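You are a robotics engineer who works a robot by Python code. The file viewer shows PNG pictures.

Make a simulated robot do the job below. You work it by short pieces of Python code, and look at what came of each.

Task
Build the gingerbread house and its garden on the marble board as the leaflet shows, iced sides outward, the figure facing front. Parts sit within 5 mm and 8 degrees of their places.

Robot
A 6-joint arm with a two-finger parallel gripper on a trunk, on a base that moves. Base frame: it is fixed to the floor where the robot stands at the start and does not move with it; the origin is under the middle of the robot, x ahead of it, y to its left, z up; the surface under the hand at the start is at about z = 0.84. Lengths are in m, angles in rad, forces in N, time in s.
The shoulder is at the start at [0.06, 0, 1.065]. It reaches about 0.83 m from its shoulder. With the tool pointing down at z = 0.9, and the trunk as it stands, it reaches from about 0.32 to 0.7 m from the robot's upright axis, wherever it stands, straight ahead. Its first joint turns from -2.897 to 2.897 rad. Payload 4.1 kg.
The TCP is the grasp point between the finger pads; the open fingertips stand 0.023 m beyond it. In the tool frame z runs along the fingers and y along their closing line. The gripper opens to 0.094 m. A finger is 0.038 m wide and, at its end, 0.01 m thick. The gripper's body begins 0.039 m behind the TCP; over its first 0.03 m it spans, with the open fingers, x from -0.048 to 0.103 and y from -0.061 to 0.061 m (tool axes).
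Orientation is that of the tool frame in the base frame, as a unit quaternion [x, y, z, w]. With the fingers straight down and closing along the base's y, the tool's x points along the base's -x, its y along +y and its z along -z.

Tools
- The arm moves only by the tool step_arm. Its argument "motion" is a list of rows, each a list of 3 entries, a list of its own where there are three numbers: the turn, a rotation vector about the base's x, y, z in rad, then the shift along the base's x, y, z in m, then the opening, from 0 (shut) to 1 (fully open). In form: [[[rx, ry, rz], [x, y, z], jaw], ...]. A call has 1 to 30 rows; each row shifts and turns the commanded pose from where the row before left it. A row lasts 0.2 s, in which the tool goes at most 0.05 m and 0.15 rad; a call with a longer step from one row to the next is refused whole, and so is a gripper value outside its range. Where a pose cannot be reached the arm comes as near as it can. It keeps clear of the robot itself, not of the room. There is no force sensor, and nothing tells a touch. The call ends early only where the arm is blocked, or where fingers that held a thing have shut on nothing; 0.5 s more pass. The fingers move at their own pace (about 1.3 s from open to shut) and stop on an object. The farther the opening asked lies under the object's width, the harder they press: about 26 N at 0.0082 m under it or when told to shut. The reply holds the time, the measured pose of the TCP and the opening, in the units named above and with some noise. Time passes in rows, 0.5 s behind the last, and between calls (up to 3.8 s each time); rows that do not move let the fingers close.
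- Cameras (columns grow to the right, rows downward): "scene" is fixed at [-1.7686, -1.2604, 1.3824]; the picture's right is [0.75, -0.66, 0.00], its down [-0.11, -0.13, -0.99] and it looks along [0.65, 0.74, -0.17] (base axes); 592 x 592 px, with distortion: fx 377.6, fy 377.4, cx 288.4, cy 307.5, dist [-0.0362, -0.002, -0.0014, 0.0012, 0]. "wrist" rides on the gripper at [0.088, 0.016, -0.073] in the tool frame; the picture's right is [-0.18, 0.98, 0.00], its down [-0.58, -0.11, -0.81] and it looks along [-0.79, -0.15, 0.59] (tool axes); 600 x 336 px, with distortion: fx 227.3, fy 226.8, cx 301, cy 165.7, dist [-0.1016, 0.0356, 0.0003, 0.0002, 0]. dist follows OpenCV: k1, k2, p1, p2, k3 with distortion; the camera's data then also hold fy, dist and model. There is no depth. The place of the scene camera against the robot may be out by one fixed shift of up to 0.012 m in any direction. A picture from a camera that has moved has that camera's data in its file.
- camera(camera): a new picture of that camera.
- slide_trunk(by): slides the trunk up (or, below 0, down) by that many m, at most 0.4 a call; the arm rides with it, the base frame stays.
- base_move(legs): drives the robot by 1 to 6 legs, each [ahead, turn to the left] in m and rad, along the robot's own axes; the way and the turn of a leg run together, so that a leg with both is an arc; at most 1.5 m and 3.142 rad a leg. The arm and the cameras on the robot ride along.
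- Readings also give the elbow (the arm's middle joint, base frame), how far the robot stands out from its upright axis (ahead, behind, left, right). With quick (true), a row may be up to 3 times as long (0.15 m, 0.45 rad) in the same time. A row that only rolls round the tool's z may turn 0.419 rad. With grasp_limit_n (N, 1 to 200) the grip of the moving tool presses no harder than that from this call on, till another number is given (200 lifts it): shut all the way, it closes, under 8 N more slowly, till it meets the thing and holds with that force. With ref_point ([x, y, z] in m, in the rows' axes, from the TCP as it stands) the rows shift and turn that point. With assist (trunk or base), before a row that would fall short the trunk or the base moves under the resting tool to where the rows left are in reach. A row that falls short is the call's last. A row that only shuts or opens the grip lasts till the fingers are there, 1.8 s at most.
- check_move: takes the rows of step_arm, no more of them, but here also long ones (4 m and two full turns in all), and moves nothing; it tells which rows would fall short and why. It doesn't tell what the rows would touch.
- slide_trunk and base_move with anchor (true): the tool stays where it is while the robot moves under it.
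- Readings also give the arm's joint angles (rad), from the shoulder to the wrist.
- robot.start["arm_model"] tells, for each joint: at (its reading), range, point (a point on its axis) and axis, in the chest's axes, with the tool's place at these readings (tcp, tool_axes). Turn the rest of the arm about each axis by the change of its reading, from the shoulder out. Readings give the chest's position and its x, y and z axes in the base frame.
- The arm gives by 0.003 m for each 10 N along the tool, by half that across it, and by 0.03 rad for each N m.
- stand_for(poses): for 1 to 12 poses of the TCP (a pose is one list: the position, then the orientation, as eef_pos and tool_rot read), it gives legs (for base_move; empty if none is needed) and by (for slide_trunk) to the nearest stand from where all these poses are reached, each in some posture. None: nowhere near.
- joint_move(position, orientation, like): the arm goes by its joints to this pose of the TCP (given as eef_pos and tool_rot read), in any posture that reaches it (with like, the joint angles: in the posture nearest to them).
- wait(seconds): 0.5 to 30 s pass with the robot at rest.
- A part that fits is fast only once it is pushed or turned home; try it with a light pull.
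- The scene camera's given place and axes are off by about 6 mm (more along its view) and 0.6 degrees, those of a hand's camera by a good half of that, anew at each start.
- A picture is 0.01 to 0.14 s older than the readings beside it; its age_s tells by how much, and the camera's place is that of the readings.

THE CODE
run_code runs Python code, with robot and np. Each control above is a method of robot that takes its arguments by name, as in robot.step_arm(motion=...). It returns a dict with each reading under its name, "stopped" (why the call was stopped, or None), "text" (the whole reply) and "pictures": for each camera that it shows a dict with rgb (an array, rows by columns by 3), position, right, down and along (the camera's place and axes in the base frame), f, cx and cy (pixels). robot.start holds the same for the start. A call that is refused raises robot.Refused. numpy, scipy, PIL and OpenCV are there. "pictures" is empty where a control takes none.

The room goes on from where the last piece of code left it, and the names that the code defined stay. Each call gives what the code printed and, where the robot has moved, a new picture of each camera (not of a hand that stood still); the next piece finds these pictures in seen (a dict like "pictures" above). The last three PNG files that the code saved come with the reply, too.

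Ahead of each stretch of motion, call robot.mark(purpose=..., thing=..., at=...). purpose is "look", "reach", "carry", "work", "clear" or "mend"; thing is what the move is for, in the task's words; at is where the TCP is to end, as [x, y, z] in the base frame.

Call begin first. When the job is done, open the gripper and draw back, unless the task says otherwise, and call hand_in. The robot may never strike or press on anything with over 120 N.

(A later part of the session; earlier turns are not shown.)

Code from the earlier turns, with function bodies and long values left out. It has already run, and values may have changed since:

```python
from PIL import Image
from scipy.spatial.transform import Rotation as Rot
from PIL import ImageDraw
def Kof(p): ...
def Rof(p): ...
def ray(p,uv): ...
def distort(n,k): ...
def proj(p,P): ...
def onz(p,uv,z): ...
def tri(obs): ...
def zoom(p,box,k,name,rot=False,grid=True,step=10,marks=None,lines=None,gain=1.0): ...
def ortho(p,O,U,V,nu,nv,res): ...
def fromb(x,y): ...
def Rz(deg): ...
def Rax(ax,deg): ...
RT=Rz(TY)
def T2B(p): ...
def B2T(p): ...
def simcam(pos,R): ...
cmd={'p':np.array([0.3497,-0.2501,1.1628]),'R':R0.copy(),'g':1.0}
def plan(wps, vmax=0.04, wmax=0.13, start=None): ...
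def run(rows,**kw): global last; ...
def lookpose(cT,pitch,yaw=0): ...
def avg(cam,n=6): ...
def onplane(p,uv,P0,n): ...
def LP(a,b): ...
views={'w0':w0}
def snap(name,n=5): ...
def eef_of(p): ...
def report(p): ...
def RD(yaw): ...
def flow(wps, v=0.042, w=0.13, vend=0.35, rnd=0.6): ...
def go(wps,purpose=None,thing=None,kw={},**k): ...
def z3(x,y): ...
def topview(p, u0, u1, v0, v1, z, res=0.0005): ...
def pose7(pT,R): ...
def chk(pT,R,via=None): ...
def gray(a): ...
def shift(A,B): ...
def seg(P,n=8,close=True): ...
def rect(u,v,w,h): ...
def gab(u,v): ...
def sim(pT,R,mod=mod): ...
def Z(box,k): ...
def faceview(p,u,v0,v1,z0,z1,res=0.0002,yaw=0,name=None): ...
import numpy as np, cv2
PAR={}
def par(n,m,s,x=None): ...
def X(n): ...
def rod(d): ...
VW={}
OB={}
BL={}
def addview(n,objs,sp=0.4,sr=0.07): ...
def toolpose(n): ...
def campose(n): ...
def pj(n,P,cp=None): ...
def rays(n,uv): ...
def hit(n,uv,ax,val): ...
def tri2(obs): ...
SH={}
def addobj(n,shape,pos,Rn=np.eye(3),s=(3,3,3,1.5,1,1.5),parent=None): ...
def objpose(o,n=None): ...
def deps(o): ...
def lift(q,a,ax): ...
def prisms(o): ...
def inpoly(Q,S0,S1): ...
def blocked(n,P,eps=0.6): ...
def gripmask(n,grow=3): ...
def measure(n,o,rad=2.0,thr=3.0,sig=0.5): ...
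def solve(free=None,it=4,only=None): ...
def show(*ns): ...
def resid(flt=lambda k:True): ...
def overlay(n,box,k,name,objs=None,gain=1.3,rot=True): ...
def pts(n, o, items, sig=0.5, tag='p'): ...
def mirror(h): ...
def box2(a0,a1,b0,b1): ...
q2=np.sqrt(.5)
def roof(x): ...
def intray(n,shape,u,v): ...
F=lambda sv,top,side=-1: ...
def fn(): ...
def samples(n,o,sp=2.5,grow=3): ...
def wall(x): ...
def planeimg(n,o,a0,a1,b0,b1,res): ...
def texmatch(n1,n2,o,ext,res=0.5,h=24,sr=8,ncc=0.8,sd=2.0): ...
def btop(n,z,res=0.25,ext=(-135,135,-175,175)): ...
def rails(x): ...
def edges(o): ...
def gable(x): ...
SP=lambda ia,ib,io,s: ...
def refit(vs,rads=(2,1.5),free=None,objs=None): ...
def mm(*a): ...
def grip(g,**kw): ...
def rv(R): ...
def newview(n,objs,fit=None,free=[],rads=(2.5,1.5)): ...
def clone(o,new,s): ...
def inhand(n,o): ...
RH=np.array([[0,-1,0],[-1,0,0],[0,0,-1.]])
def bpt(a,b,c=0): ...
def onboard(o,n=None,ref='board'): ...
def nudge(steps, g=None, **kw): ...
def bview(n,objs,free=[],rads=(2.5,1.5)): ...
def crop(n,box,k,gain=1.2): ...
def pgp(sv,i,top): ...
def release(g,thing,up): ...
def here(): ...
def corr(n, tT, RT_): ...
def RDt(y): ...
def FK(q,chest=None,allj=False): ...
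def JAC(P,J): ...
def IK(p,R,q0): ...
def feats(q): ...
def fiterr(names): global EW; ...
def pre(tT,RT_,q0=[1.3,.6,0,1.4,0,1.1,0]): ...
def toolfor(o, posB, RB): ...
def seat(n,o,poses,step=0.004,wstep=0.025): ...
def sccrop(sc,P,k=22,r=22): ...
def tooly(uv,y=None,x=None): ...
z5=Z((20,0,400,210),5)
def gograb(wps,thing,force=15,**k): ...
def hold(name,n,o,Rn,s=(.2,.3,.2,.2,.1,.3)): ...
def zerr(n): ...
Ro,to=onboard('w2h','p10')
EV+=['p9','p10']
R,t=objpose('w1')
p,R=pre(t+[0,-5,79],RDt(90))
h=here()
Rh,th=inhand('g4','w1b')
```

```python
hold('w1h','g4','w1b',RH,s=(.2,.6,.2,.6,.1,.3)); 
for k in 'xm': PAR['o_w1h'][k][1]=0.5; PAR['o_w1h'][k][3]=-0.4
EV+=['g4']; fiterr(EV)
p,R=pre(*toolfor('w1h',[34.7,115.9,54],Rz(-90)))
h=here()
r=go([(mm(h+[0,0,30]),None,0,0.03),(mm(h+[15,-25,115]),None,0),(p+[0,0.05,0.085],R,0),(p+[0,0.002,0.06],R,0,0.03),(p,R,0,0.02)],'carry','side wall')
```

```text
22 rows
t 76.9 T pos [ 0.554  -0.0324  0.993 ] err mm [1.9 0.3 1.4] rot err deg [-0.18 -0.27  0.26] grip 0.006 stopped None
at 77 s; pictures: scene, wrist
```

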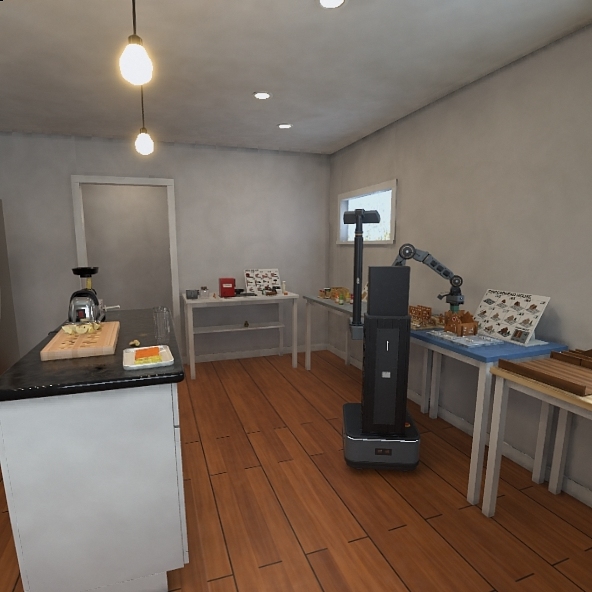

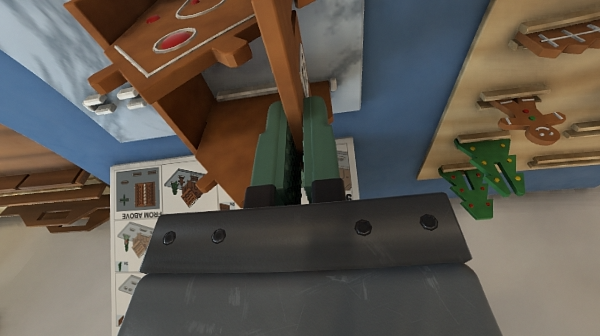

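```python
clone('B','B2',(.3,.4,.1,.05,.4,.2));clone('Fr','Fr2',(.3,.4,.1,.05,.4,.2))
bview('p11',['board','rails','w1h','B2','Fr2','WR'],free=['o_Fr2','o_B2','o_w1h','o_WR'])
Ro,to=onboard('w1h','p11'); print(to,rv(Ro@Rz(90)))
overlay('p11',(20,0,420,210),5,'a.png')
```

```text
p11 tool [554.36 -32.24 993.22] vs cmd [2.23 0.45 1.59] [-0.14 -0.21  0.22]
v_p11 [ 0.29 -0.16  0.02  0.03  0.07 -0.03] +- [0.22 0.15 0.13 0.03 0.04 0.03]
o_Fr2 [-15.32  60.69   0.69   0.1    0.02   0.41] +- [0.19 0.19 0.09 0.04 0.08 0.05]
o_B2 [84.48 60.47  0.25  0.04  0.32  0.16] +- [0.26 0.17 0.09 0.05 0.18 0.19]
o_w1h [-5.43  0.01 82.12 -0.33  0.21  0.36] +- [0.17 0.13 0.19 0.11 0.1  0.16]
o_WR [35.76  5.24  0.37  0.61 -0.06  0.1 ] +- [0.28 0.49 0.43 0.43 0.18 0.22]
l1/p11/leaf 114 0.04; l2/p11/leaf 12 0.03; p11/board 100 0.09; p11/w1h 98 0.18; p11/B2 79 0.12; p11/Fr2 217 0.24; p11/WR 111 0.18
[ 37.1821 115.6022  55.6631] [-0.0913 -0.2839 -0.0988]
at 77 s; pictures: a.png
```

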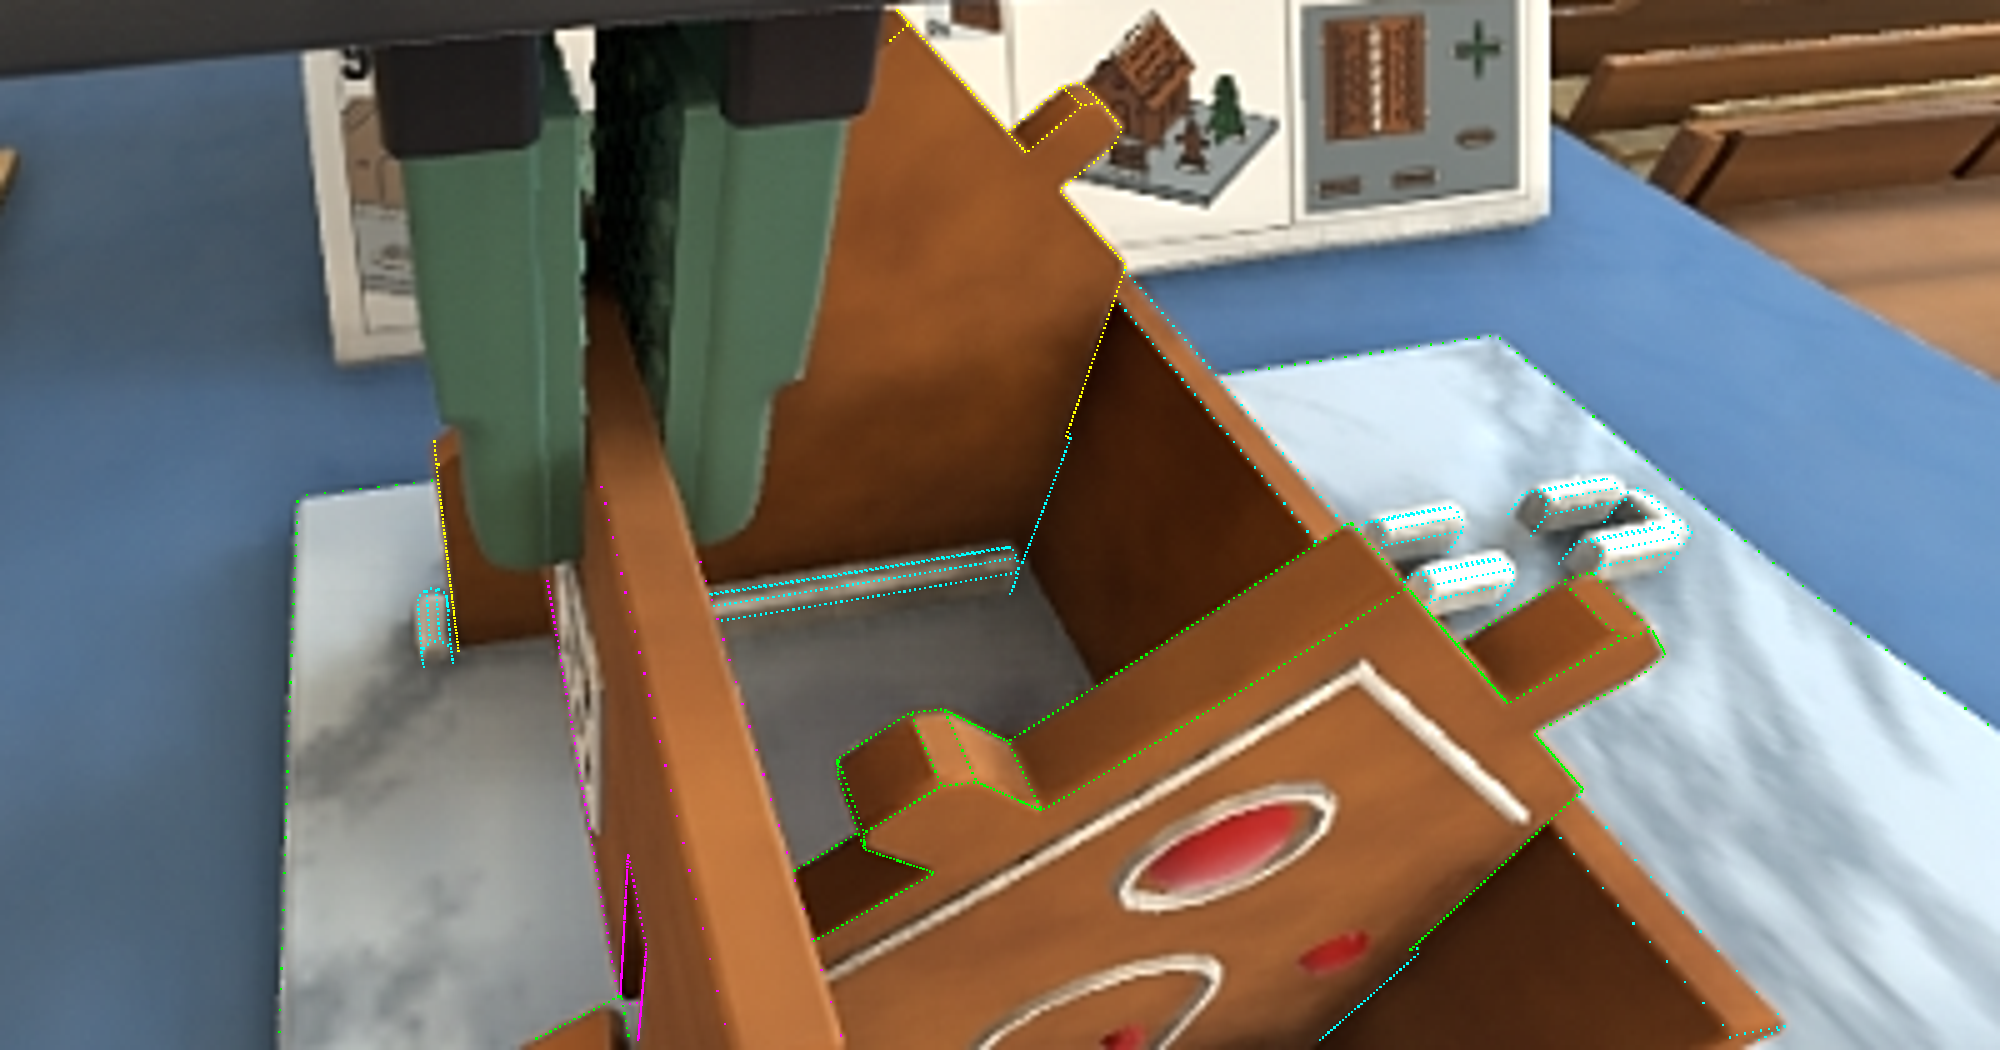

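```python
Q=Rz(-90)
robot.mark(purpose='carry',thing='side wall',at=T2B(mm(toolfor('w1h',[34.4,115.9,0],Q)[0])).round(4).tolist())
r=seat('p11','w1h',[([34.4,115.9,52],Q),([34.4,115.9,35.5],Q)],step=0.005)
e=zerr('p11'); print(e)
if e[2]<2.3:
    r=seat('p11','w1h',[([34.4,116,22],Q),([34.3,116.1,6],Q),([34.3,116.1,1],Q)],step=0.008); print(zerr('p11'))
```

```text
t 78.4 T pos [ 0.5512 -0.0329  0.9734] err mm [ 1.4 -0.4  1.9] rot err deg [-0.03 -0.04  0.52] grip 0.006 stopped None
[-0.8112 -0.8267  0.3128]
t 80.0 T pos [ 0.5506 -0.0322  0.938 ] err mm [1.  0.2 1. ] rot err deg [-0.05  0.08  0.52] grip 0.006 stopped None
[-1.2416 -0.2726 -0.5872]
at 80 s; pictures: scene, wrist
```

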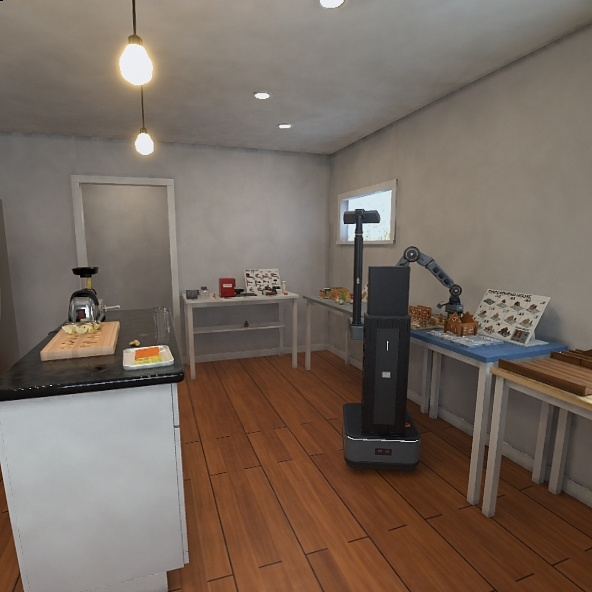

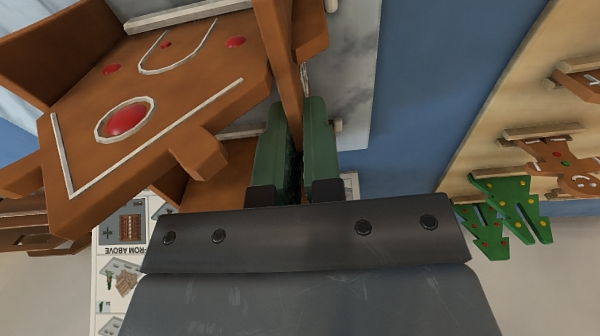

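```python
bview('p12',['board','rails','w1h','B2','Fr2','WR'])
Ro,to=onboard('w1h','p12'); print(to,rv(Ro@Rz(90)))
overlay('p12',(20,0,420,210),5,'a.png')
zoom(views['l1'],(120,15,310,110),10,'b.png',rot=True,grid=False,gain=1.4)
```

```text
p12 tool [551.14 -31.86 937.93] vs cmd [1.48 0.48 0.93] [-0.1   0.04  0.6 ]
v_p12 [ 0.42  0.33  0.15 -0.06  0.    0.09] +- [0.04 0.04 0.04 0.02 0.02 0.01]
l1/p12/leaf 46 0.06; l2/p12/leaf 18 0.04; p12/board 58 0.79; p12/w1h 72 0.27; p12/B2 16 0.49; p12/Fr2 271 0.47; p12/WR 101 0.37
[ 33.1949 116.2142   0.3159] [0.0319 0.2503 0.3833]
at 80 s; pictures: a.png, b.png
```

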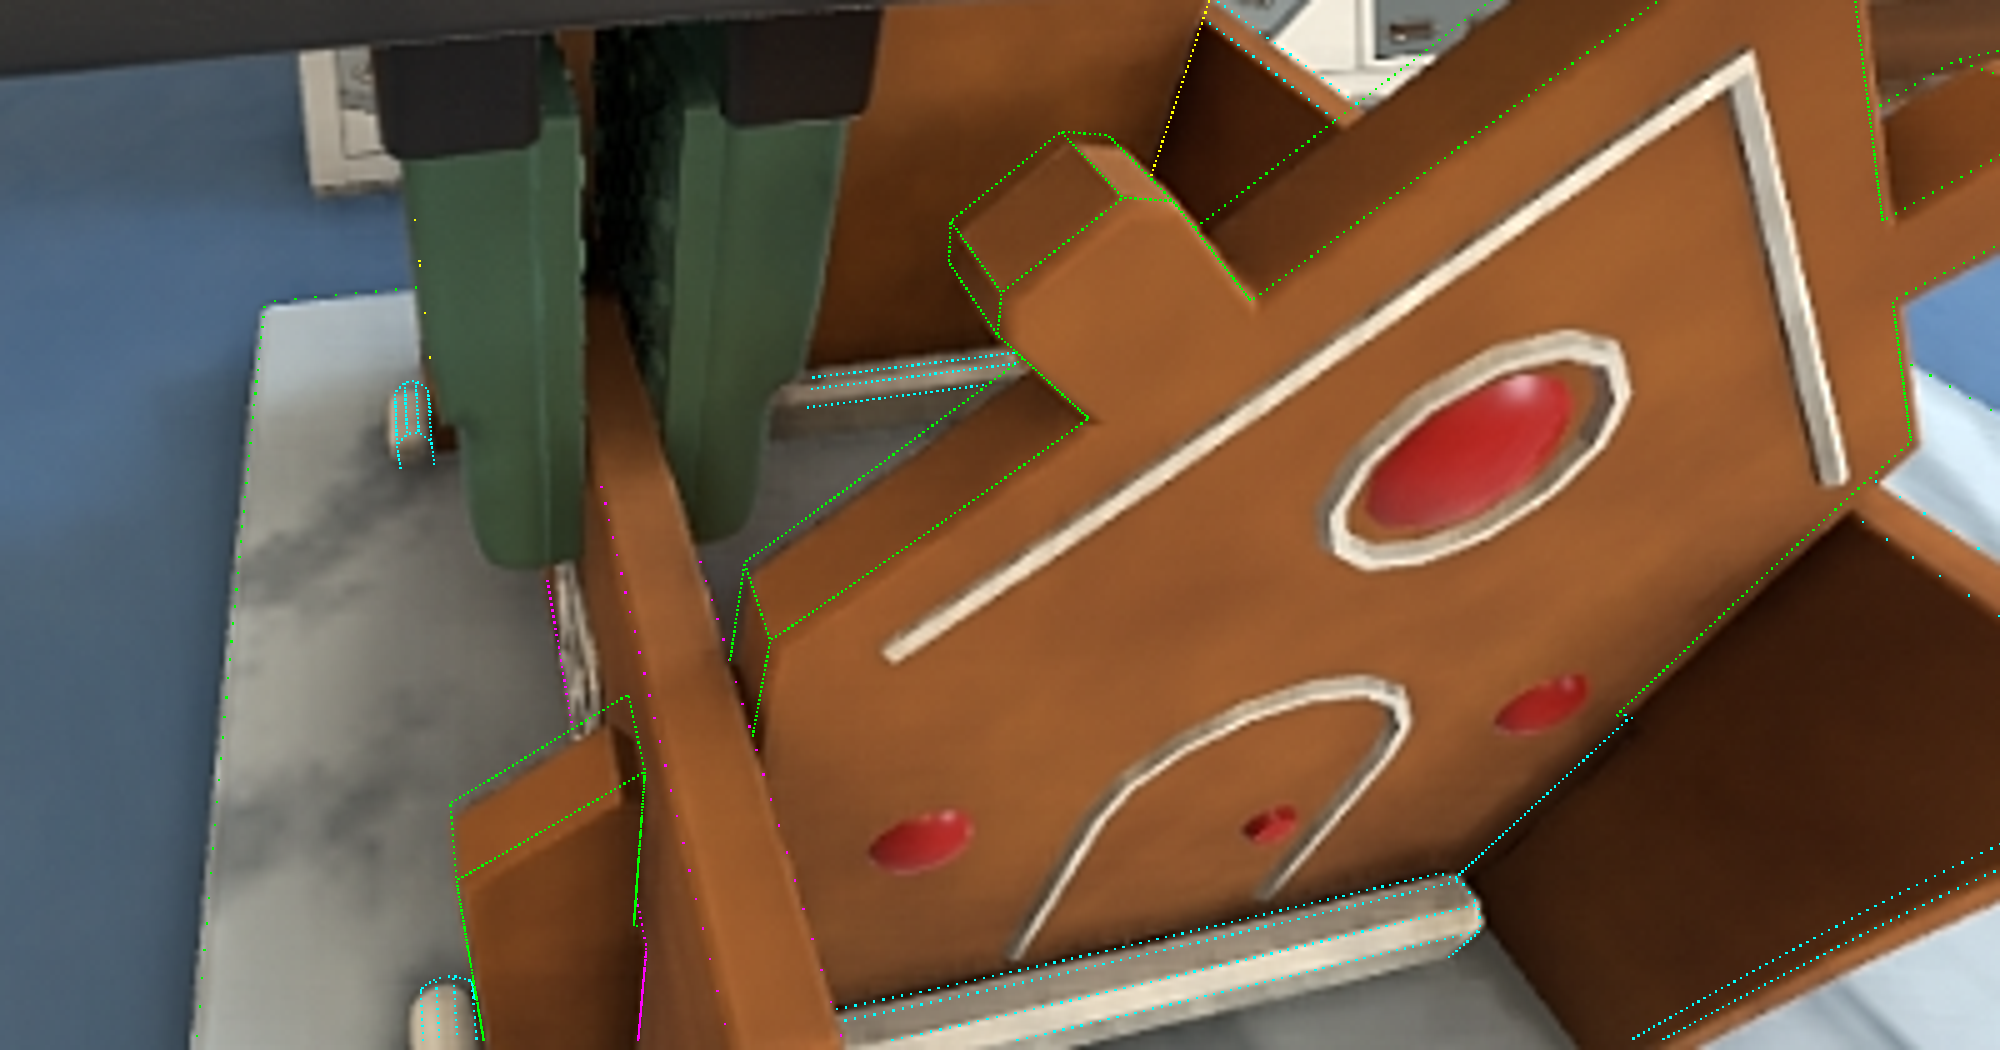

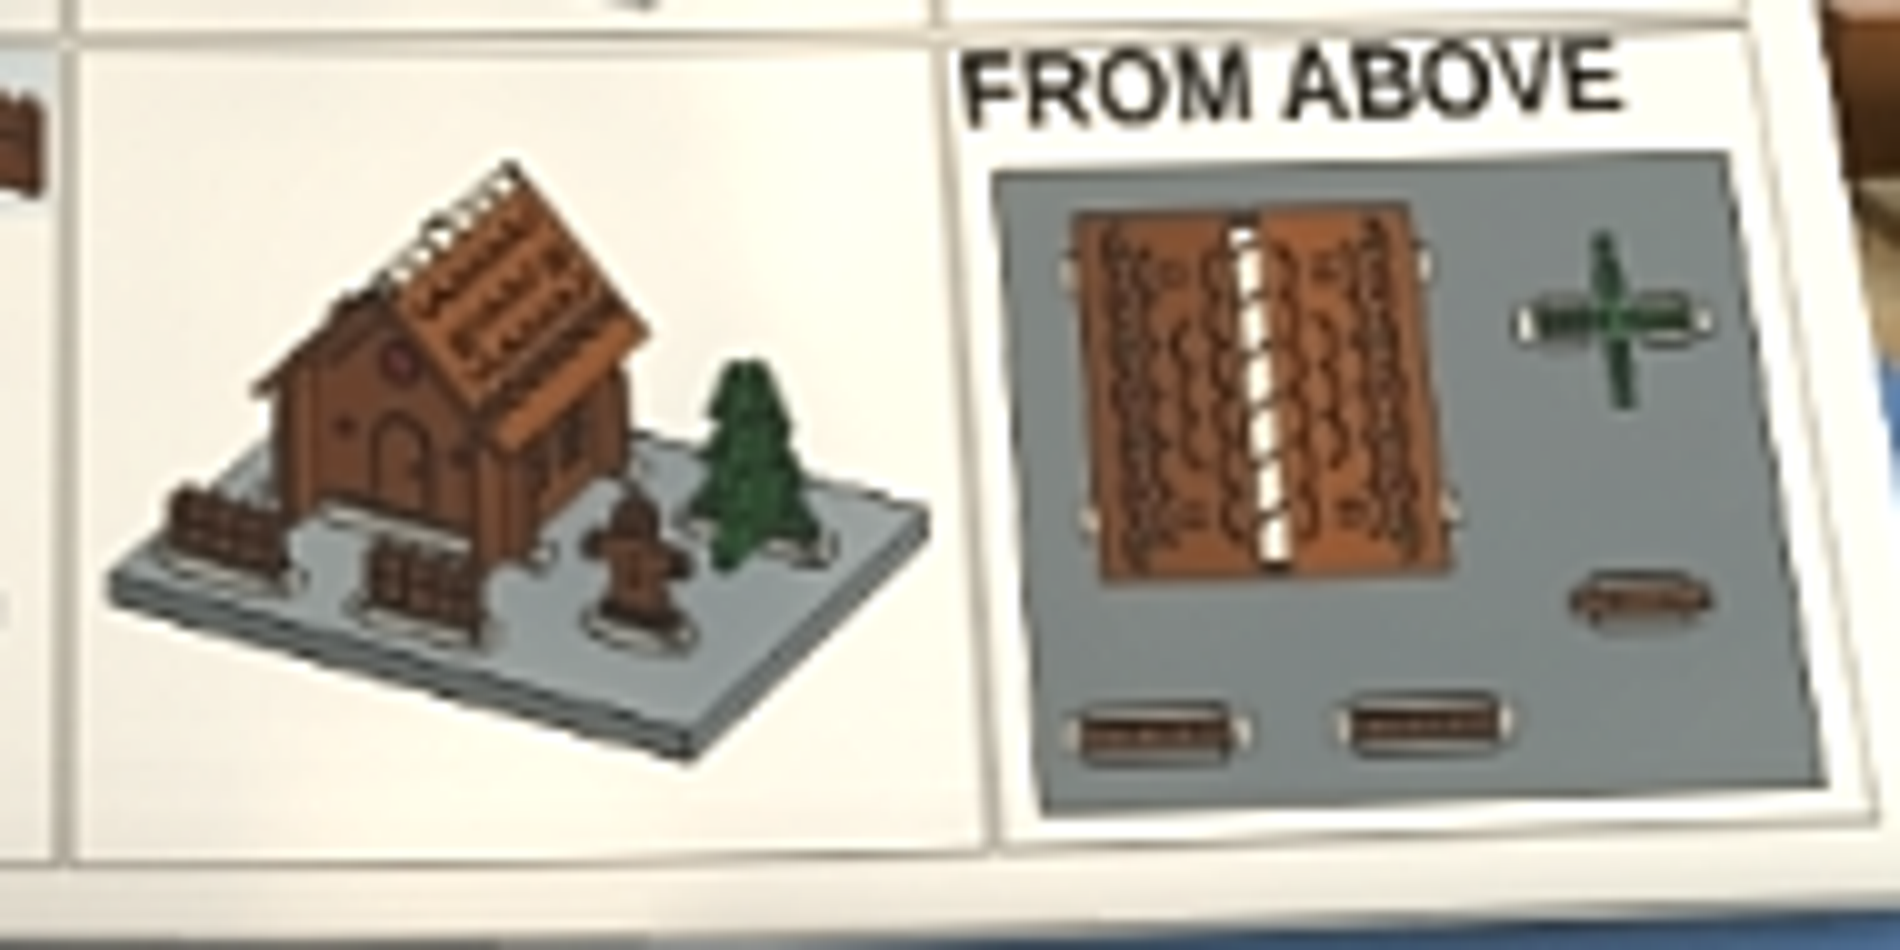

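```python
for k in [k for k in BL if k[0]=='e' and k[1]=='p12' and k[2]!='board']: del BL[k]
def face(n,u,v0=150,v1=250,z0=-8,z1=112,res=0.16):
    Rt_,tt=objpose('tray'); Vv,Zz=np.meshgrid(np.arange(v1,v0,-res),np.arange(z1,z0,-res))
    P=np.stack([np.full_like(Vv,u),Vv,Zz+tt[2]],-1); uv=pj(n,P).astype(np.float32)
    im=Image.fromarray(cv2.remap(np.clip(VW[n]['img']*1.4,0,255).astype(np.uint8),uv[...,0],uv[...,1],cv2.INTER_CUBIC));d=ImageDraw.Draw(im)
    for v in range(v0,v1,10):
        x=(v1-v)/res; d.text((x-8,0),str(v),fill=(255,255,0))
        for z in range(0,z1,10):
            y=(z1-z)/res; d.rectangle([x-1,y-1,x+1,y+1],fill=(0,255,255)); d.text((0,y-5),str(z),fill=(255,255,0))
    return np.array(im)
refit(['p12'],(2,1.5),free=['v_p12'],objs=['board'])
Image.fromarray(np.hstack([face('t1',730.2),face('p11',730.2),face('t1',804)])).save('a.png')
Image.fromarray(np.hstack([face('p9',804),face('p11',656.2),face('p12',656.2)])).save('b.png')
Image.fromarray(np.hstack([face('p11',582.3),face('w0',508.3),face('t4',515.2)])).save('c.png')
print(hit('t3',[(433,160),(503,161)],2,800),tri2([('t3',(433,178)),('t1',(549,85))]))
```

```text
[[569.1943 709.7239 800.    ]
 [400.518  740.5725 800.    ]] (array([587.2604, 703.3576, 849.1539]), [[0.0, -0.2], [0.2, 0.2]])
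at 80 s; pictures: a.png, b.png, c.png
```

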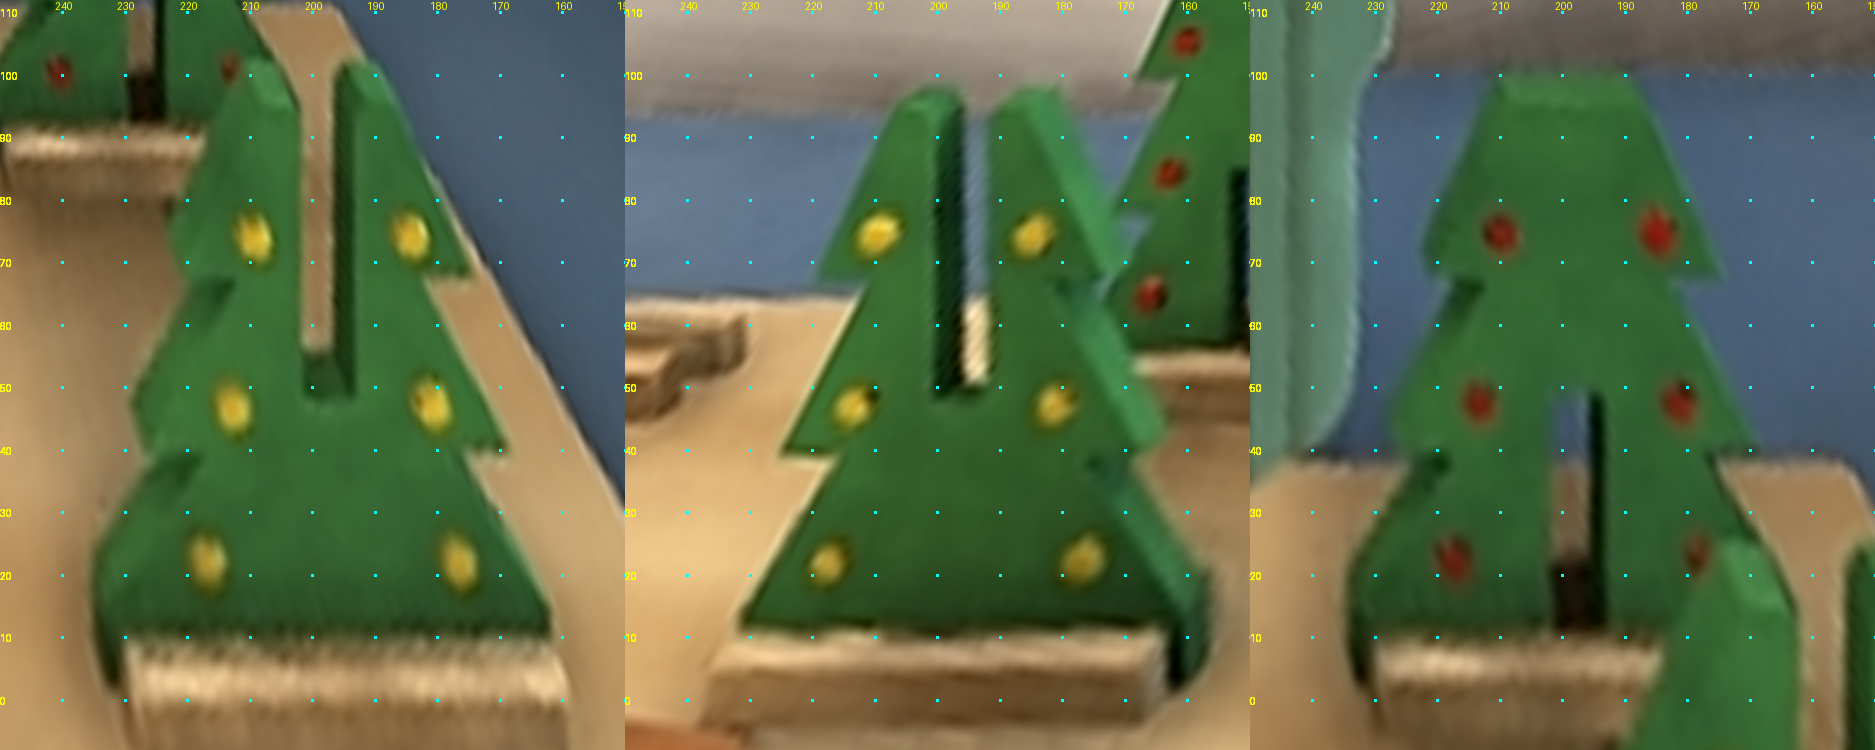

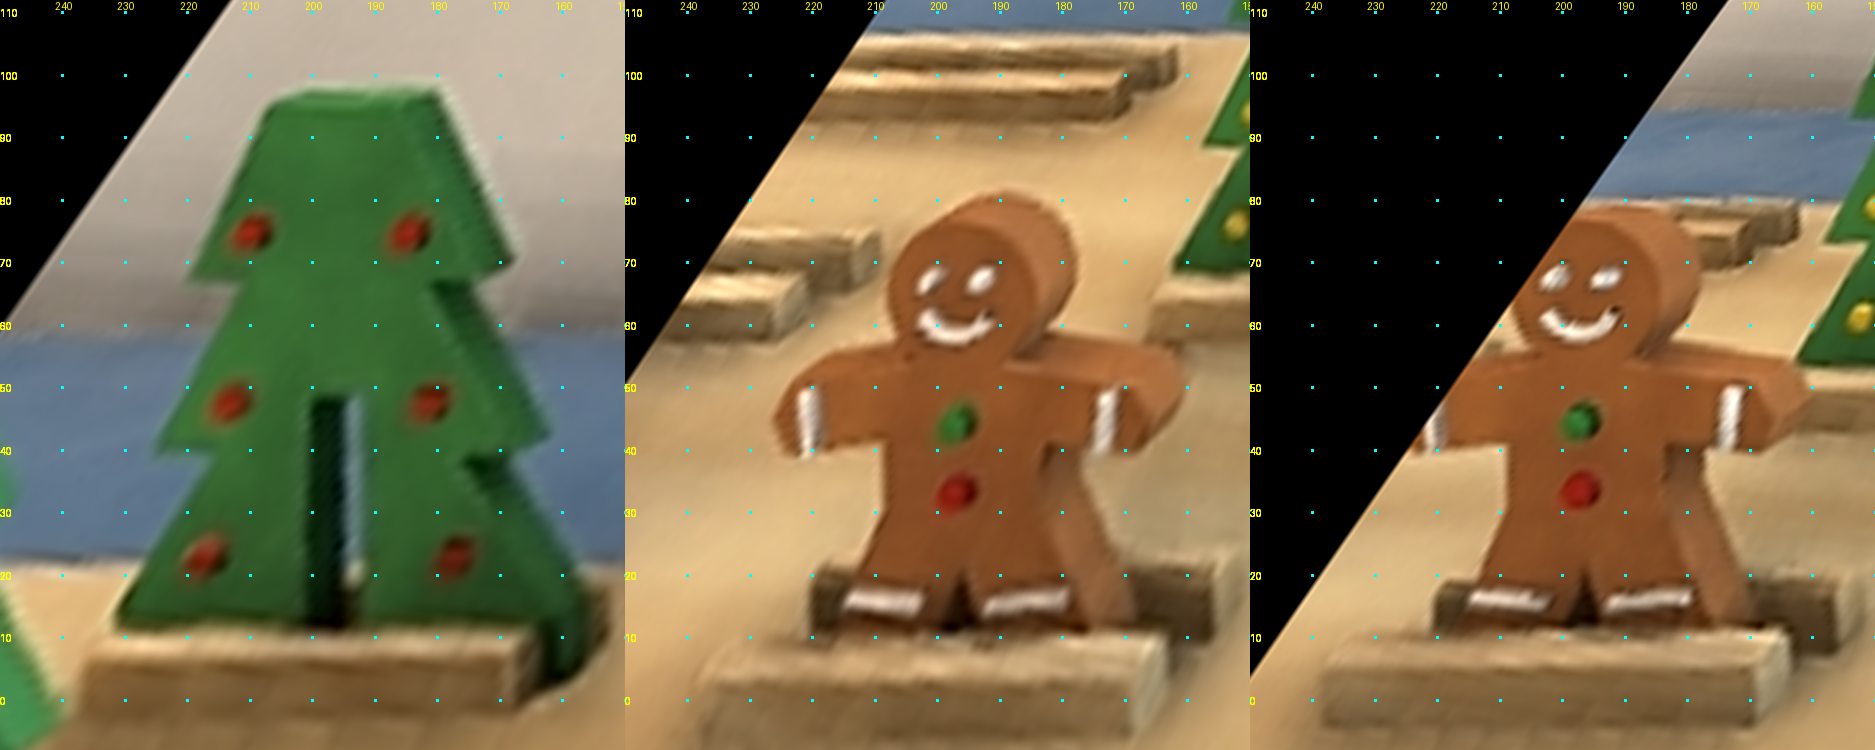

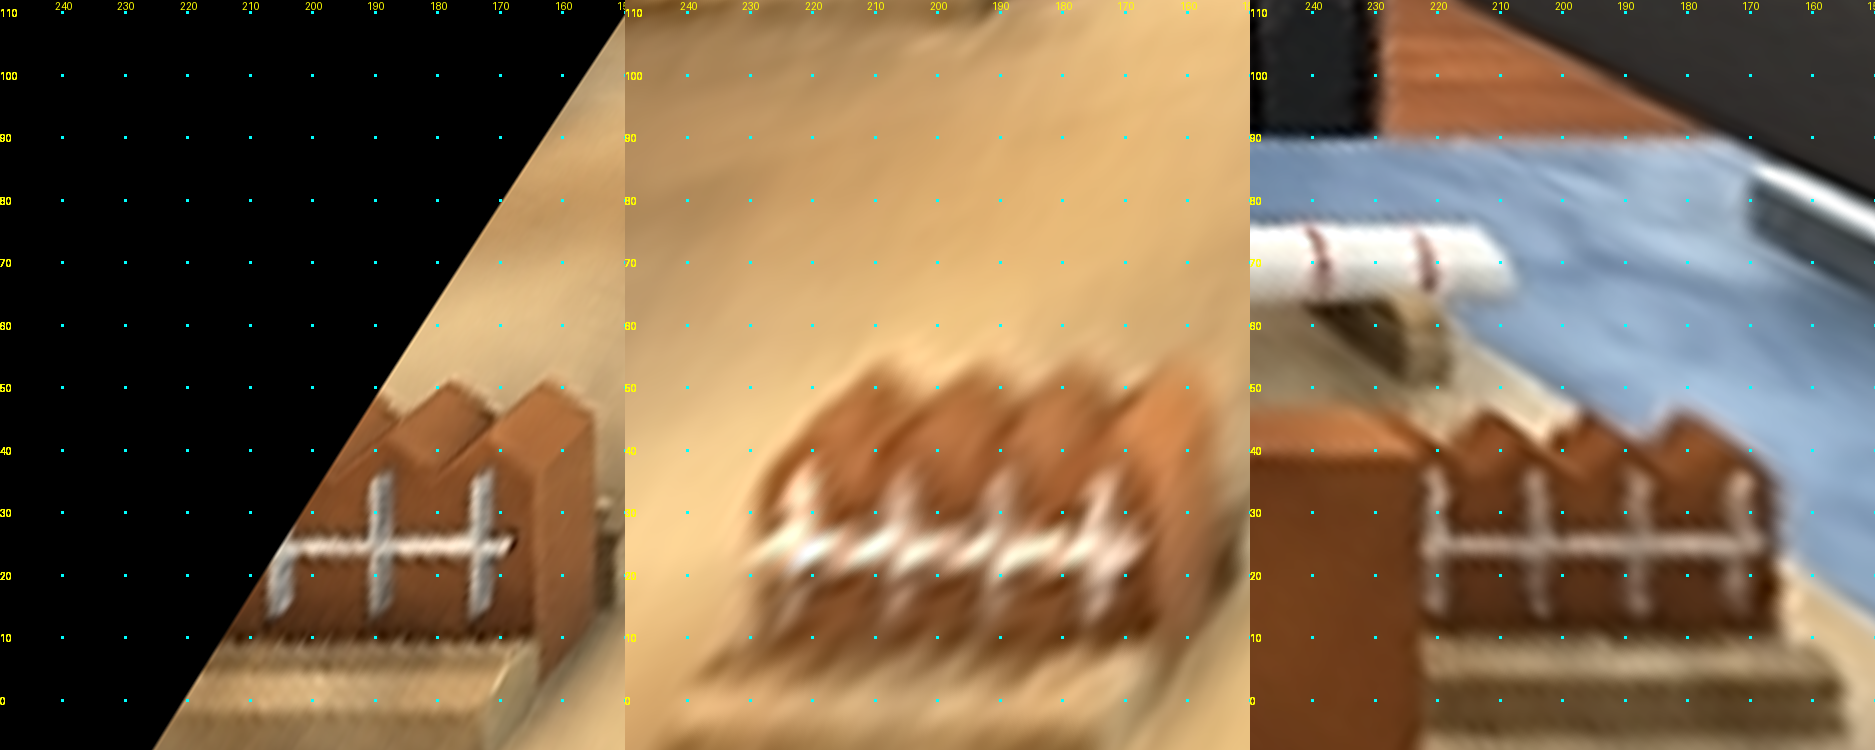

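```python
def treehalf(x): T,w0,z0,w1,z1,w2,w3,z2,w4,w5,H,sw,sz=x; return [[w0,0],[w0,z0],[w1,z1],[w2,z1],[w3,z2],[w4,z2],[w5,H]]
SH['treeA']=lambda x:[([mirror(treehalf(x)+[[x[11],x[10]],[x[11],x[12]]])],-x[0]/2,x[0]/2,0)]
SH['treeB']=lambda x:[([mirror([[x[11],x[12]],[x[11],0]]+treehalf(x))],-x[0]/2,x[0]/2,0)]
for s_ in('treeA','treeB'): par('s_'+s_,[6.6,36,11,20.5,39,28.5,15.5,67,23,10,95,4.3,48.5],[.2]+[1]*12)
def fig(x):
    T,wf,wh,zh,za_,aw,az,r,zc_,sz=x
    head=[[r*np.cos(a),zc_+r*np.sin(a)] for a in np.radians(np.linspace(-54,90,9))]; head[-1][0]=0
    return [([mirror([[0,20],[6,0],[wf,0],[wf,7],[wh,zh],[wh,za_],[aw-3,az-5],[aw,az],[aw-4,az+7],[6.5,sz]]+head)],-T/2,T/2,0)]
SH['fig']=fig; par('s_fig',[6.6,21,12.5,30,41,30,44,11.5,65,54],[.2]+[1]*9)
SH['fence']=lambda x:[([mirror([[x[1],0],[x[1],x[2]],[x[1]*.75,x[3]],[x[1]*.5,x[2]],[x[1]*.25,x[3]],[0,x[2]]])],-x[0]/2,x[0]/2,0)]; par('s_fence',[6.6,32,36,42],[.2,1,1,1])
SH['stick']=lambda x:[([[[x[0]*np.cos(a),x[0]*np.sin(a)] for a in np.radians(np.arange(0,360,22.5))]],-x[1],x[1],1)]; par('s_stick',[7,70],[1,3])
for n,s_,u in [('tA','treeA',111.5),('tB','treeB',185),('man','fig',37.3),('f2','fence',-36.7),('f1','fence',-110.6)]: addobj(n,s_,[u,-99.9,0],s=(1,1,.1,.05,.5,.5),parent='tray')
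print(tri2([('w0',z3(490,541)),('t4',z5(1135,101))]))
e0=tri2([('w0',z3(490,541)),('t4',z5(1135,101))])[0]; print(hit('w0',[z3(284,484)],2,e0[2]))
addobj('stick','stick',[-184.5,-85,16],parent='tray')
RC=['tA','tB','man','f2','f1']
vs=['t1','t4','p9','p11','p12','w0','g2','g3']
for n in vs: VW[n]['objs']+=RC
for n in ['p9','p11','p12']: VW[n]['objs']+=['tray']
fr=['o_'+o for o in RC]+['s_treeA','s_treeB','s_fig','s_fence']
refit(vs,(1.5,1.2),free=fr,objs=RC+['tray'])
solve(); show('he','in','o_tray','o_board',*fr)
overlay('p11',(420,10,600,225),7,'a.png')
```

```text
(array([439.0081, 132.2936, 864.9156]), [[0.4, -0.2], [0.3, 0.0]])
[[436.8426 272.4566 864.9156]]
he [ 1.47 -1.41  2.17  0.07 -0.12 -0.51] +- [0.15 0.09 0.28 0.02 0.03 0.03]
in [-0.02 -0.43 -0.39  0.  ] +- [0.1  0.07 0.11 0.  ]
o_tray [622.2  296.84 847.33   0.     0.     0.1 ] +- [0.17 0.17 0.29 0.   0.   0.04]
o_board [ 523.17 -148.3   854.94    0.      0.      0.05] +- [0.15 0.16 0.3  0.   0.   0.04]
o_tA [111.39 -99.78   0.01   0.02  -0.07  -0.1 ] +- [0.18 0.15 0.1  0.04 0.11 0.17]
o_tB [185.19 -99.8   -0.     0.01   0.26   0.21] +- [0.21 0.16 0.1  0.05 0.17 0.21]
o_man [ 37.35 -99.84   0.02   0.    -0.02   0.05] +- [0.24 0.24 0.1  0.05 0.18 0.28]
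o_f2 [-36.77 -99.88   0.    -0.    -0.22   0.1 ] +- [0.22 0.37 0.1  0.05 0.24 0.31]
o_f1 [-110.69  -99.73   -0.      0.      0.02   -0.08] +- [0.56 0.81 0.1  0.05 0.46 0.4 ]
s_treeA [ 6.46 35.88 12.63 19.68 38.9  29.41 14.64 66.66 23.59 10.76 95.15  4.27 48.26] +- [0.09 0.18 0.46 0.38 0.47 0.33 0.29 0.32 0.22 0.25 0.42 0.06 0.56]
s_treeB [ 6.51 35.97 11.79 19.75 39.14 29.08 14.84 66.65 23.61 10.8  94.91  4.2  47.76] +- [0.13 0.28 0.65 0.46 0.6  0.41 0.31 0.33 0.27 0.28 0.4  0.11 0.35]
s_fig [ 6.59 21.79 12.64 30.63 41.13 30.73 43.84 12.05 64.75 53.94] +- [0.12 0.24 0.19 0.62 0.37 0.22 0.24 0.17 0.35 0.32]
s_fence [ 6.61 31.64 35.62 42.2 ] +- [0.09 0.27 0.42 0.44]
at 80 s; pictures: a.png
```

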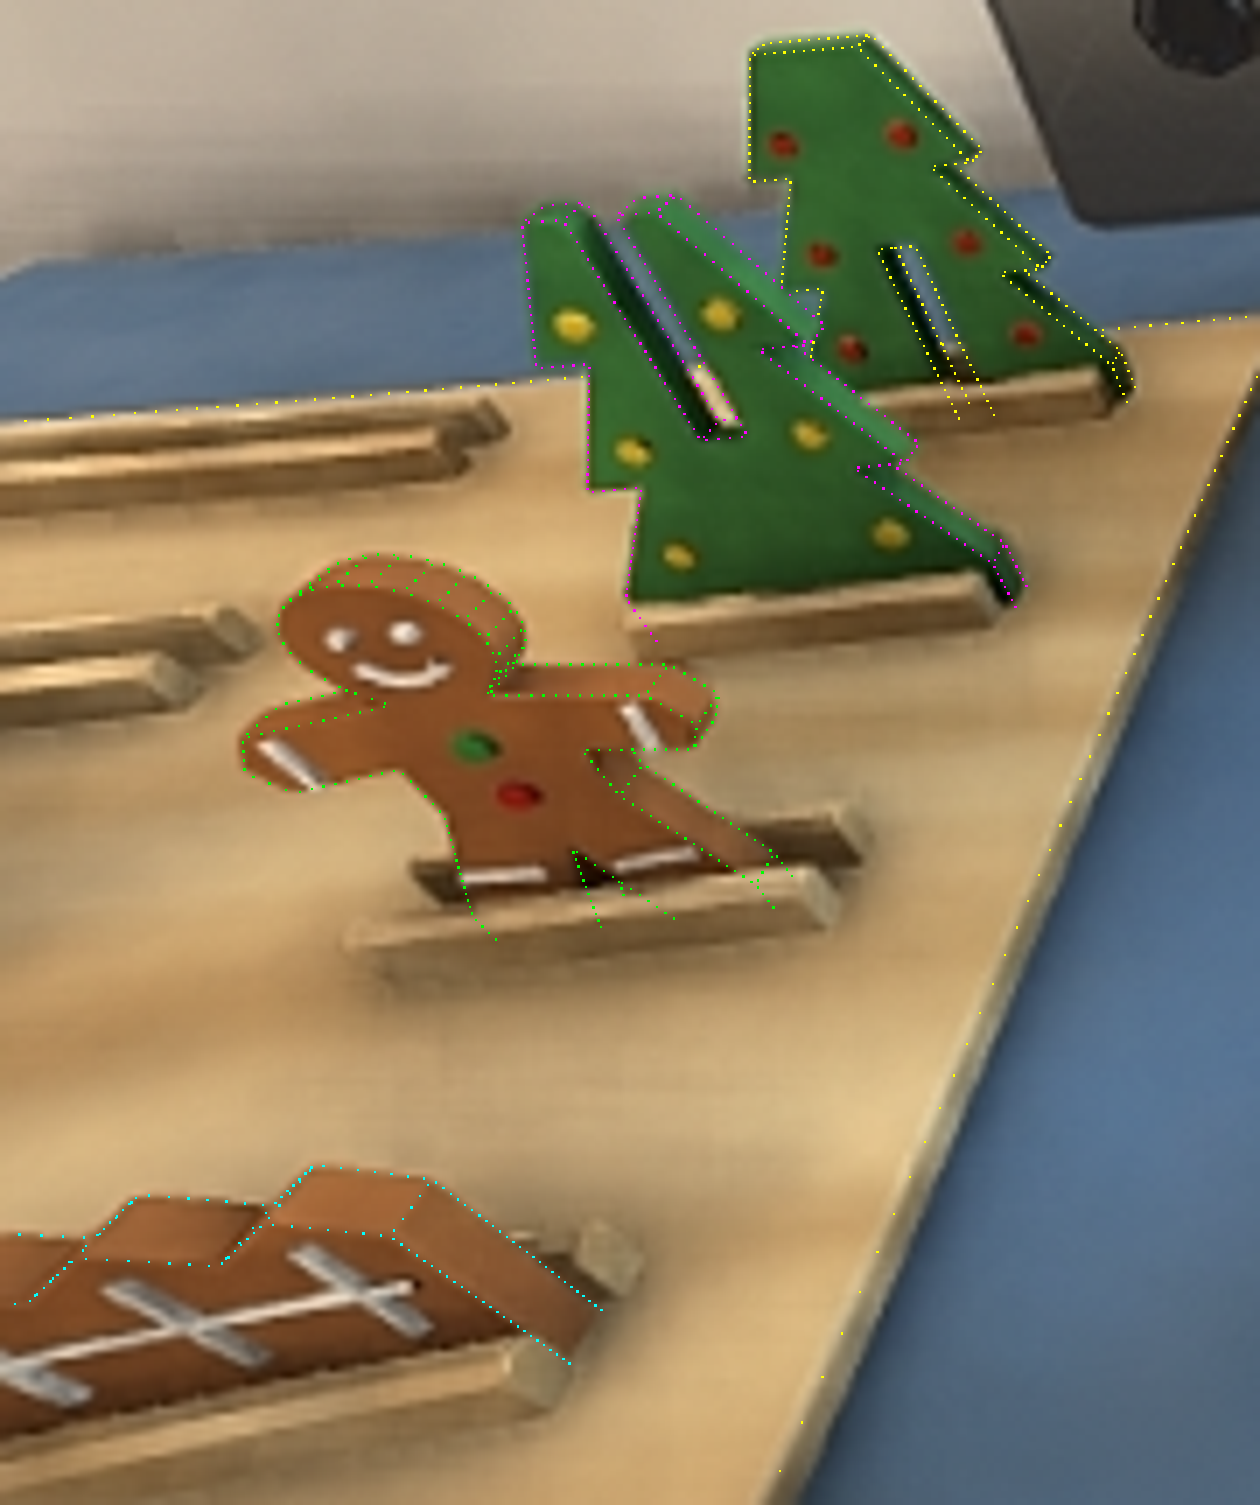

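```python
from scipy.spatial import cKDTree
def cloud_local(prs,d=2.0):
    out=[]
    for loops,lo,hi,ax in prs:
        S0=np.vstack([np.array(L,float) for L in loops]);S1=np.vstack([np.roll(np.array(L,float),-1,0) for L in loops])
        g=np.stack(np.meshgrid(np.arange(S0[:,0].min(),S0[:,0].max(),d),np.arange(S0[:,1].min(),S0[:,1].max(),d)),-1).reshape(-1,2); g=g[inpoly(g,S0,S1)]
        out+=[lift(g,lo,ax),lift(g,hi,ax)]
        b=np.vstack([np.linspace(a,c,max(2,int(np.linalg.norm(c-a)/d)+1)) for a,c in zip(S0,S1)])
        out+=[lift(b,h,ax) for h in np.linspace(lo,hi,max(2,int((hi-lo)/d)+1))]
    return np.vstack(out)
def cloud(o,d=2.0): R,t=objpose(o); return cloud_local(prisms(o),d)@R.T+t
def gboxes(g):
    h=g/2; B={'rail':(-25,25,-48,48,-58,-39),'house':(-28,28,-48,48,-88,-58),'bulge':(-48,-25,-30,30,-88,-48),'cam':(70,105,-10,42,-95,-58),'brk':(25,90,-10,35,-100,-76),'wrist':(-40,40,-40,40,-212,-88)}
    for s in(1,-1):
        o=lambda a,b:tuple(sorted((s*(h+a),s*(h+b))))
        B['tip%d'%s]=(-19,19)+o(0,10)+(5,23);B['fin%d'%s]=(-19,19)+o(0,13)+(-28,5);B['car%d'%s]=(-21,21)+o(0,14)+(-50,-26)
    return B
def leafcloud():
    R,t=objpose('leaf');A,B=np.meshgrid(np.arange(-150,155,6.),np.arange(-212,213,6.));return t+A.reshape(-1,1)*R[:,0]+B.reshape(-1,1)*R[:,1]
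def clearance(poses,objs,held=None,top=5):
    C={o:(leafcloud() if o=='leaf' else cloud(o,6 if o in('tray','board') else 2)) for o in objs}; res={}
    if held:
        x=X('o_'+held);Rh=rod(x[3:])@OB[held]['Rn'];tree=cKDTree(cloud_local(prisms(held),1.5)@Rh.T+x[:3])
    for i,(t,R,g) in enumerate(poses):
        for o,P in C.items():
            q=(P-t)@R; q=q[np.linalg.norm(q,axis=1)<270]
            if not len(q): continue
            for nm,b in gboxes(g).items():
                b=np.array(b,float).reshape(3,2);d=np.linalg.norm(np.maximum(np.maximum(b[:,0]-q,q-b[:,1]),0),axis=1).min()
                if d<res.get((nm,o),(1e9,))[0]: res[(nm,o)]=(round(float(d),1),i)
            if held:
                d=tree.query(q,distance_upper_bound=40)[0].min()
                if d<res.get(('held',o),(1e9,))[0]: res[('held',o)]=(round(float(d),1),i)
    print(len(poses),'poses;',sorted(res.items(),key=lambda a:a[1])[:top])
def rowposes(rows,sub=3):
    p,R,g=cmd['p'].copy(),cmd['R'].copy(),cmd['g'];out=[]
    for a,b,g1 in rows:
        for i in range(sub):
            p=p+np.array(b)/sub;R=Rot.from_rotvec(np.array(a)/sub).as_matrix()@R;out.append((B2T(p)*1e3,RT.T@R,max(7,94*max(g,g1))))
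        g=g1
    return out
addobj('WL','wall',[33.8,116,0.3],Rn=Rz(-90),s=(.7,.7,.5,.7,.3,.5),parent='board')
HOUSE=['B2','Fr2','WR','WL']
def roofpose(side,s=0.3,h=0,a=34.6,b0=60.55,H=136.9):
    # side +1 left, -1 right; s: top edge down the slope, h: underside over the slope
    n=np.array([0,side*q2,q2]);dn=np.array([0,side*q2,-q2]);ex=-n;ez=-dn;R=np.stack([ex,np.cross(ez,ex),ez],1)
    return np.array([a,b0,H])+dn*(s+X('s_roof')[2])+n*(h+3.4),R
def heldfrom(name,o,tT,Rt_):
    Ro,to=objpose(o); addobj(name,OB[o]['shape'],Rt_.T@(to-tT),Rn=Rt_.T@Ro,parent='tool')
# first panel by its top edge
tA_=objpose('r2')[1]+[0,0,100]; heldfrom('x1','r2',tA_,RDt(90))
t_,R_=toolfor('x1',*roofpose(1)); print(t_,R_)
clearance([(t_,R_,7),(t_,R_,26)],HOUSE+['leaf'])
print(chk(mm(t_),RT@R_,via=[(mm(550,-30,1050),RD(0)),(mm(tA_),RD(90)),(mm(600,200,1080),RD(45))]))
addobj('RL','roof',roofpose(1,1)[0],Rn=roofpose(1)[1],s=(1,.7,.7,.5,.5,.5),parent='board')
for nm,base,tl in [('camup',RDt(90),45),('camlow',RDt(-90),45),('camup',RDt(90),60),('camlow',RDt(-90),55),('camup',RDt(90),75)]:
    Rg=rod([-tl,0,0])@base; z=Rg[:,2]; up=np.array([0,z[2],-z[1]])
    tip=objpose('r1')[1]+[0,75-17,83]; tB_=tip-23*z-19*up
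    heldfrom('x2','r1',tB_,Rg); t_,R_=toolfor('x2',*roofpose(-1)); print(nm,tl,tB_,t_)
    clearance([(tB_,Rg,30)],['tray'],top=2); clearance([(t_,R_,7),(t_,R_,24)],HOUSE+['RL','board'])
    print(chk(mm(t_),RT@R_,via=[(mm(550,100,1080),RD(0)),(mm(tB_),RT@Rg),(mm(tB_+[0,0,120]),RT@Rg),(mm(t_+[0,0,80]),RT@R_)]))
    q=IK(T2B(mm(tB_)),RT@Rg,[.6,.6,0,1.4,0,1.1,0]);print(q,IK(T2B(mm(t_)),RT@R_,q))
```

```text
[557.6828 -85.15   993.4593] [[-1.      0.0017 -0.0003]
 [ 0.001   0.704   0.7102]
 [ 0.0014  0.7102 -0.704 ]]
2 poses; [(('tip-1', 'Fr2'), (27.4, 1)), (('fin-1', 'Fr2'), (27.4, 1)), (('tip1', 'Fr2'), (28.2, 0)), (('fin1', 'Fr2'), (28.2, 0)), (('tip-1', 'B2'), (28.4, 0))]
every row is in reach
camup 45 [585.4224 459.6492 933.1801] [ 470.0273 -100.4911  983.5488]
1 poses; [(('tip1', 'tray'), (56.2, 0)), (('tip-1', 'tray'), (56.2, 0))]
2 poses; [(('fin-1', 'RL'), (0.6, 1)), (('tip-1', 'Fr2'), (4.9, 1)), (('tip-1', 'RL'), (5.0, 0)), (('fin1', 'RL'), (7.6, 0)), (('tip1', 'Fr2'), (8.0, 0))]
would fall short: row 4, 5 (row 4: joint 3 at its end (1 is at the shoulder); short by 0.239 m and 0.716 rad; another posture of the arm reaches the last pose; with assist the robot looks for a place from which the rows are in reach)
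[ 0.3822  0.7933  0.      1.5143 -0.5445  1.4548 -0.5735] [ 2.1822  0.2138  0.      2.4936 -3.7599  0.67   -0.6706]
camlow 45 [585.4224 459.6492 933.1801] [ 470.0273 -100.4911  983.5488]
1 poses; [(('tip1', 'tray'), (56.2, 0)), (('tip-1', 'tray'), (56.2, 0))]
2 poses; [(('fin1', 'RL'), (0.6, 1)), (('tip1', 'Fr2'), (4.9, 1)), (('tip1', 'RL'), (5.0, 0)), (('fin-1', 'RL'), (7.6, 0)), (('tip-1', 'Fr2'), (8.0, 0))]
would fall short: row 4, 5 (row 4: joint 3 at its end (1 is at the shoulder); short by 0.237 m and 0.716 rad; another posture of the arm reaches the last pose; with assist the robot looks for a place from which the rows are in reach)
[ 0.3822  0.7932  0.      1.5143 -0.5444  1.4547  2.5681] [ 2.1821  0.2137  0.      2.4936 -3.7596  0.6698  2.4708]
camup 60 [585.4224 459.3693 925.3972] [ 470.3119 -106.0027  978.054 ]
1 poses; [(('tip1', 'tray'), (50.1, 0)), (('tip-1', 'tray'), (50.1, 0))]
2 poses; [(('tip-1', 'Fr2'), (4.9, 1)), (('fin-1', 'RL'), (6.9, 0)), (('tip1', 'Fr2'), (8.0, 0)), (('tip-1', 'RL'), (8.8, 1)), (('fin1', 'RL'), (10.3, 0))]
would fall short: row 4, 5 (row 4: joint 3 at its end (1 is at the shoulder); short by 0.292 m and 0.873 rad; another posture of the arm reaches the last pose; with assist the robot looks for a place from which the rows are in reach)
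[ 0.3447  0.9358  0.      1.3986 -0.6567  1.6713 -0.5343] [ 2.3191  0.357   0.      2.436  -4.0715  0.9824 -0.561 ]
camlow 55 [585.4224 459.6892 927.9801] [ 469.9905 -104.1736  979.8772]
1 poses; [(('tip1', 'tray'), (51.9, 0)), (('tip-1', 'tray'), (51.9, 0))]
2 poses; [(('fin1', 'RL'), (4.8, 0)), (('tip1', 'Fr2'), (4.9, 1)), (('tip1', 'RL'), (7.4, 0)), (('tip-1', 'Fr2'), (8.0, 0)), (('fin-1', 'RL'), (9.0, 0))]
would fall short: row 4, 5 (row 4: joint 3 at its end (1 is at the shoulder); short by 0.278 m and 0.82 rad; another posture of the arm reaches the last pose; with assist the robot looks for a place from which the rows are in reach)
[ 0.3552  0.888   0.      1.4361 -0.6197  1.5999  2.598 ] [ 2.2785  0.3048  0.      2.4623 -3.9827  0.8813  2.559 ]
camup 75 [585.4224 457.0846 917.9519] [ 472.6011 -111.276   972.8001]
1 poses; [(('tip1', 'tray'), (46.3, 0)), (('tip-1', 'tray'), (46.3, 0))]
2 poses; [(('tip-1', 'Fr2'), (4.9, 1)), (('tip1', 'Fr2'), (8.0, 0)), (('fin-1', 'RL'), (12.8, 1)), (('tip-1', 'RL'), (13.1, 1)), (('fin1', 'RL'), (14.9, 0))]
would fall short: row 4, 5 (row 4: joint 3 at its end (1 is at the shoulder); short by 0.319 m and 0.942 rad; no clear posture reaches the last pose from here; it does with the base -0.1 m ahead and 0.0 to the left; it does with the tool turned by [-0.052, 0.017, -0.262] rad about the base axes; with assist the robot looks for a place from which the rows are in reach)
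[ 0.3251  1.077   0.      1.2959 -0.7703  1.8774 -0.525 ] [ 2.4057  0.5249  0.      2.3218 -4.2888  1.2575 -0.5311]
at 80 s; pictures: scene, wrist
```

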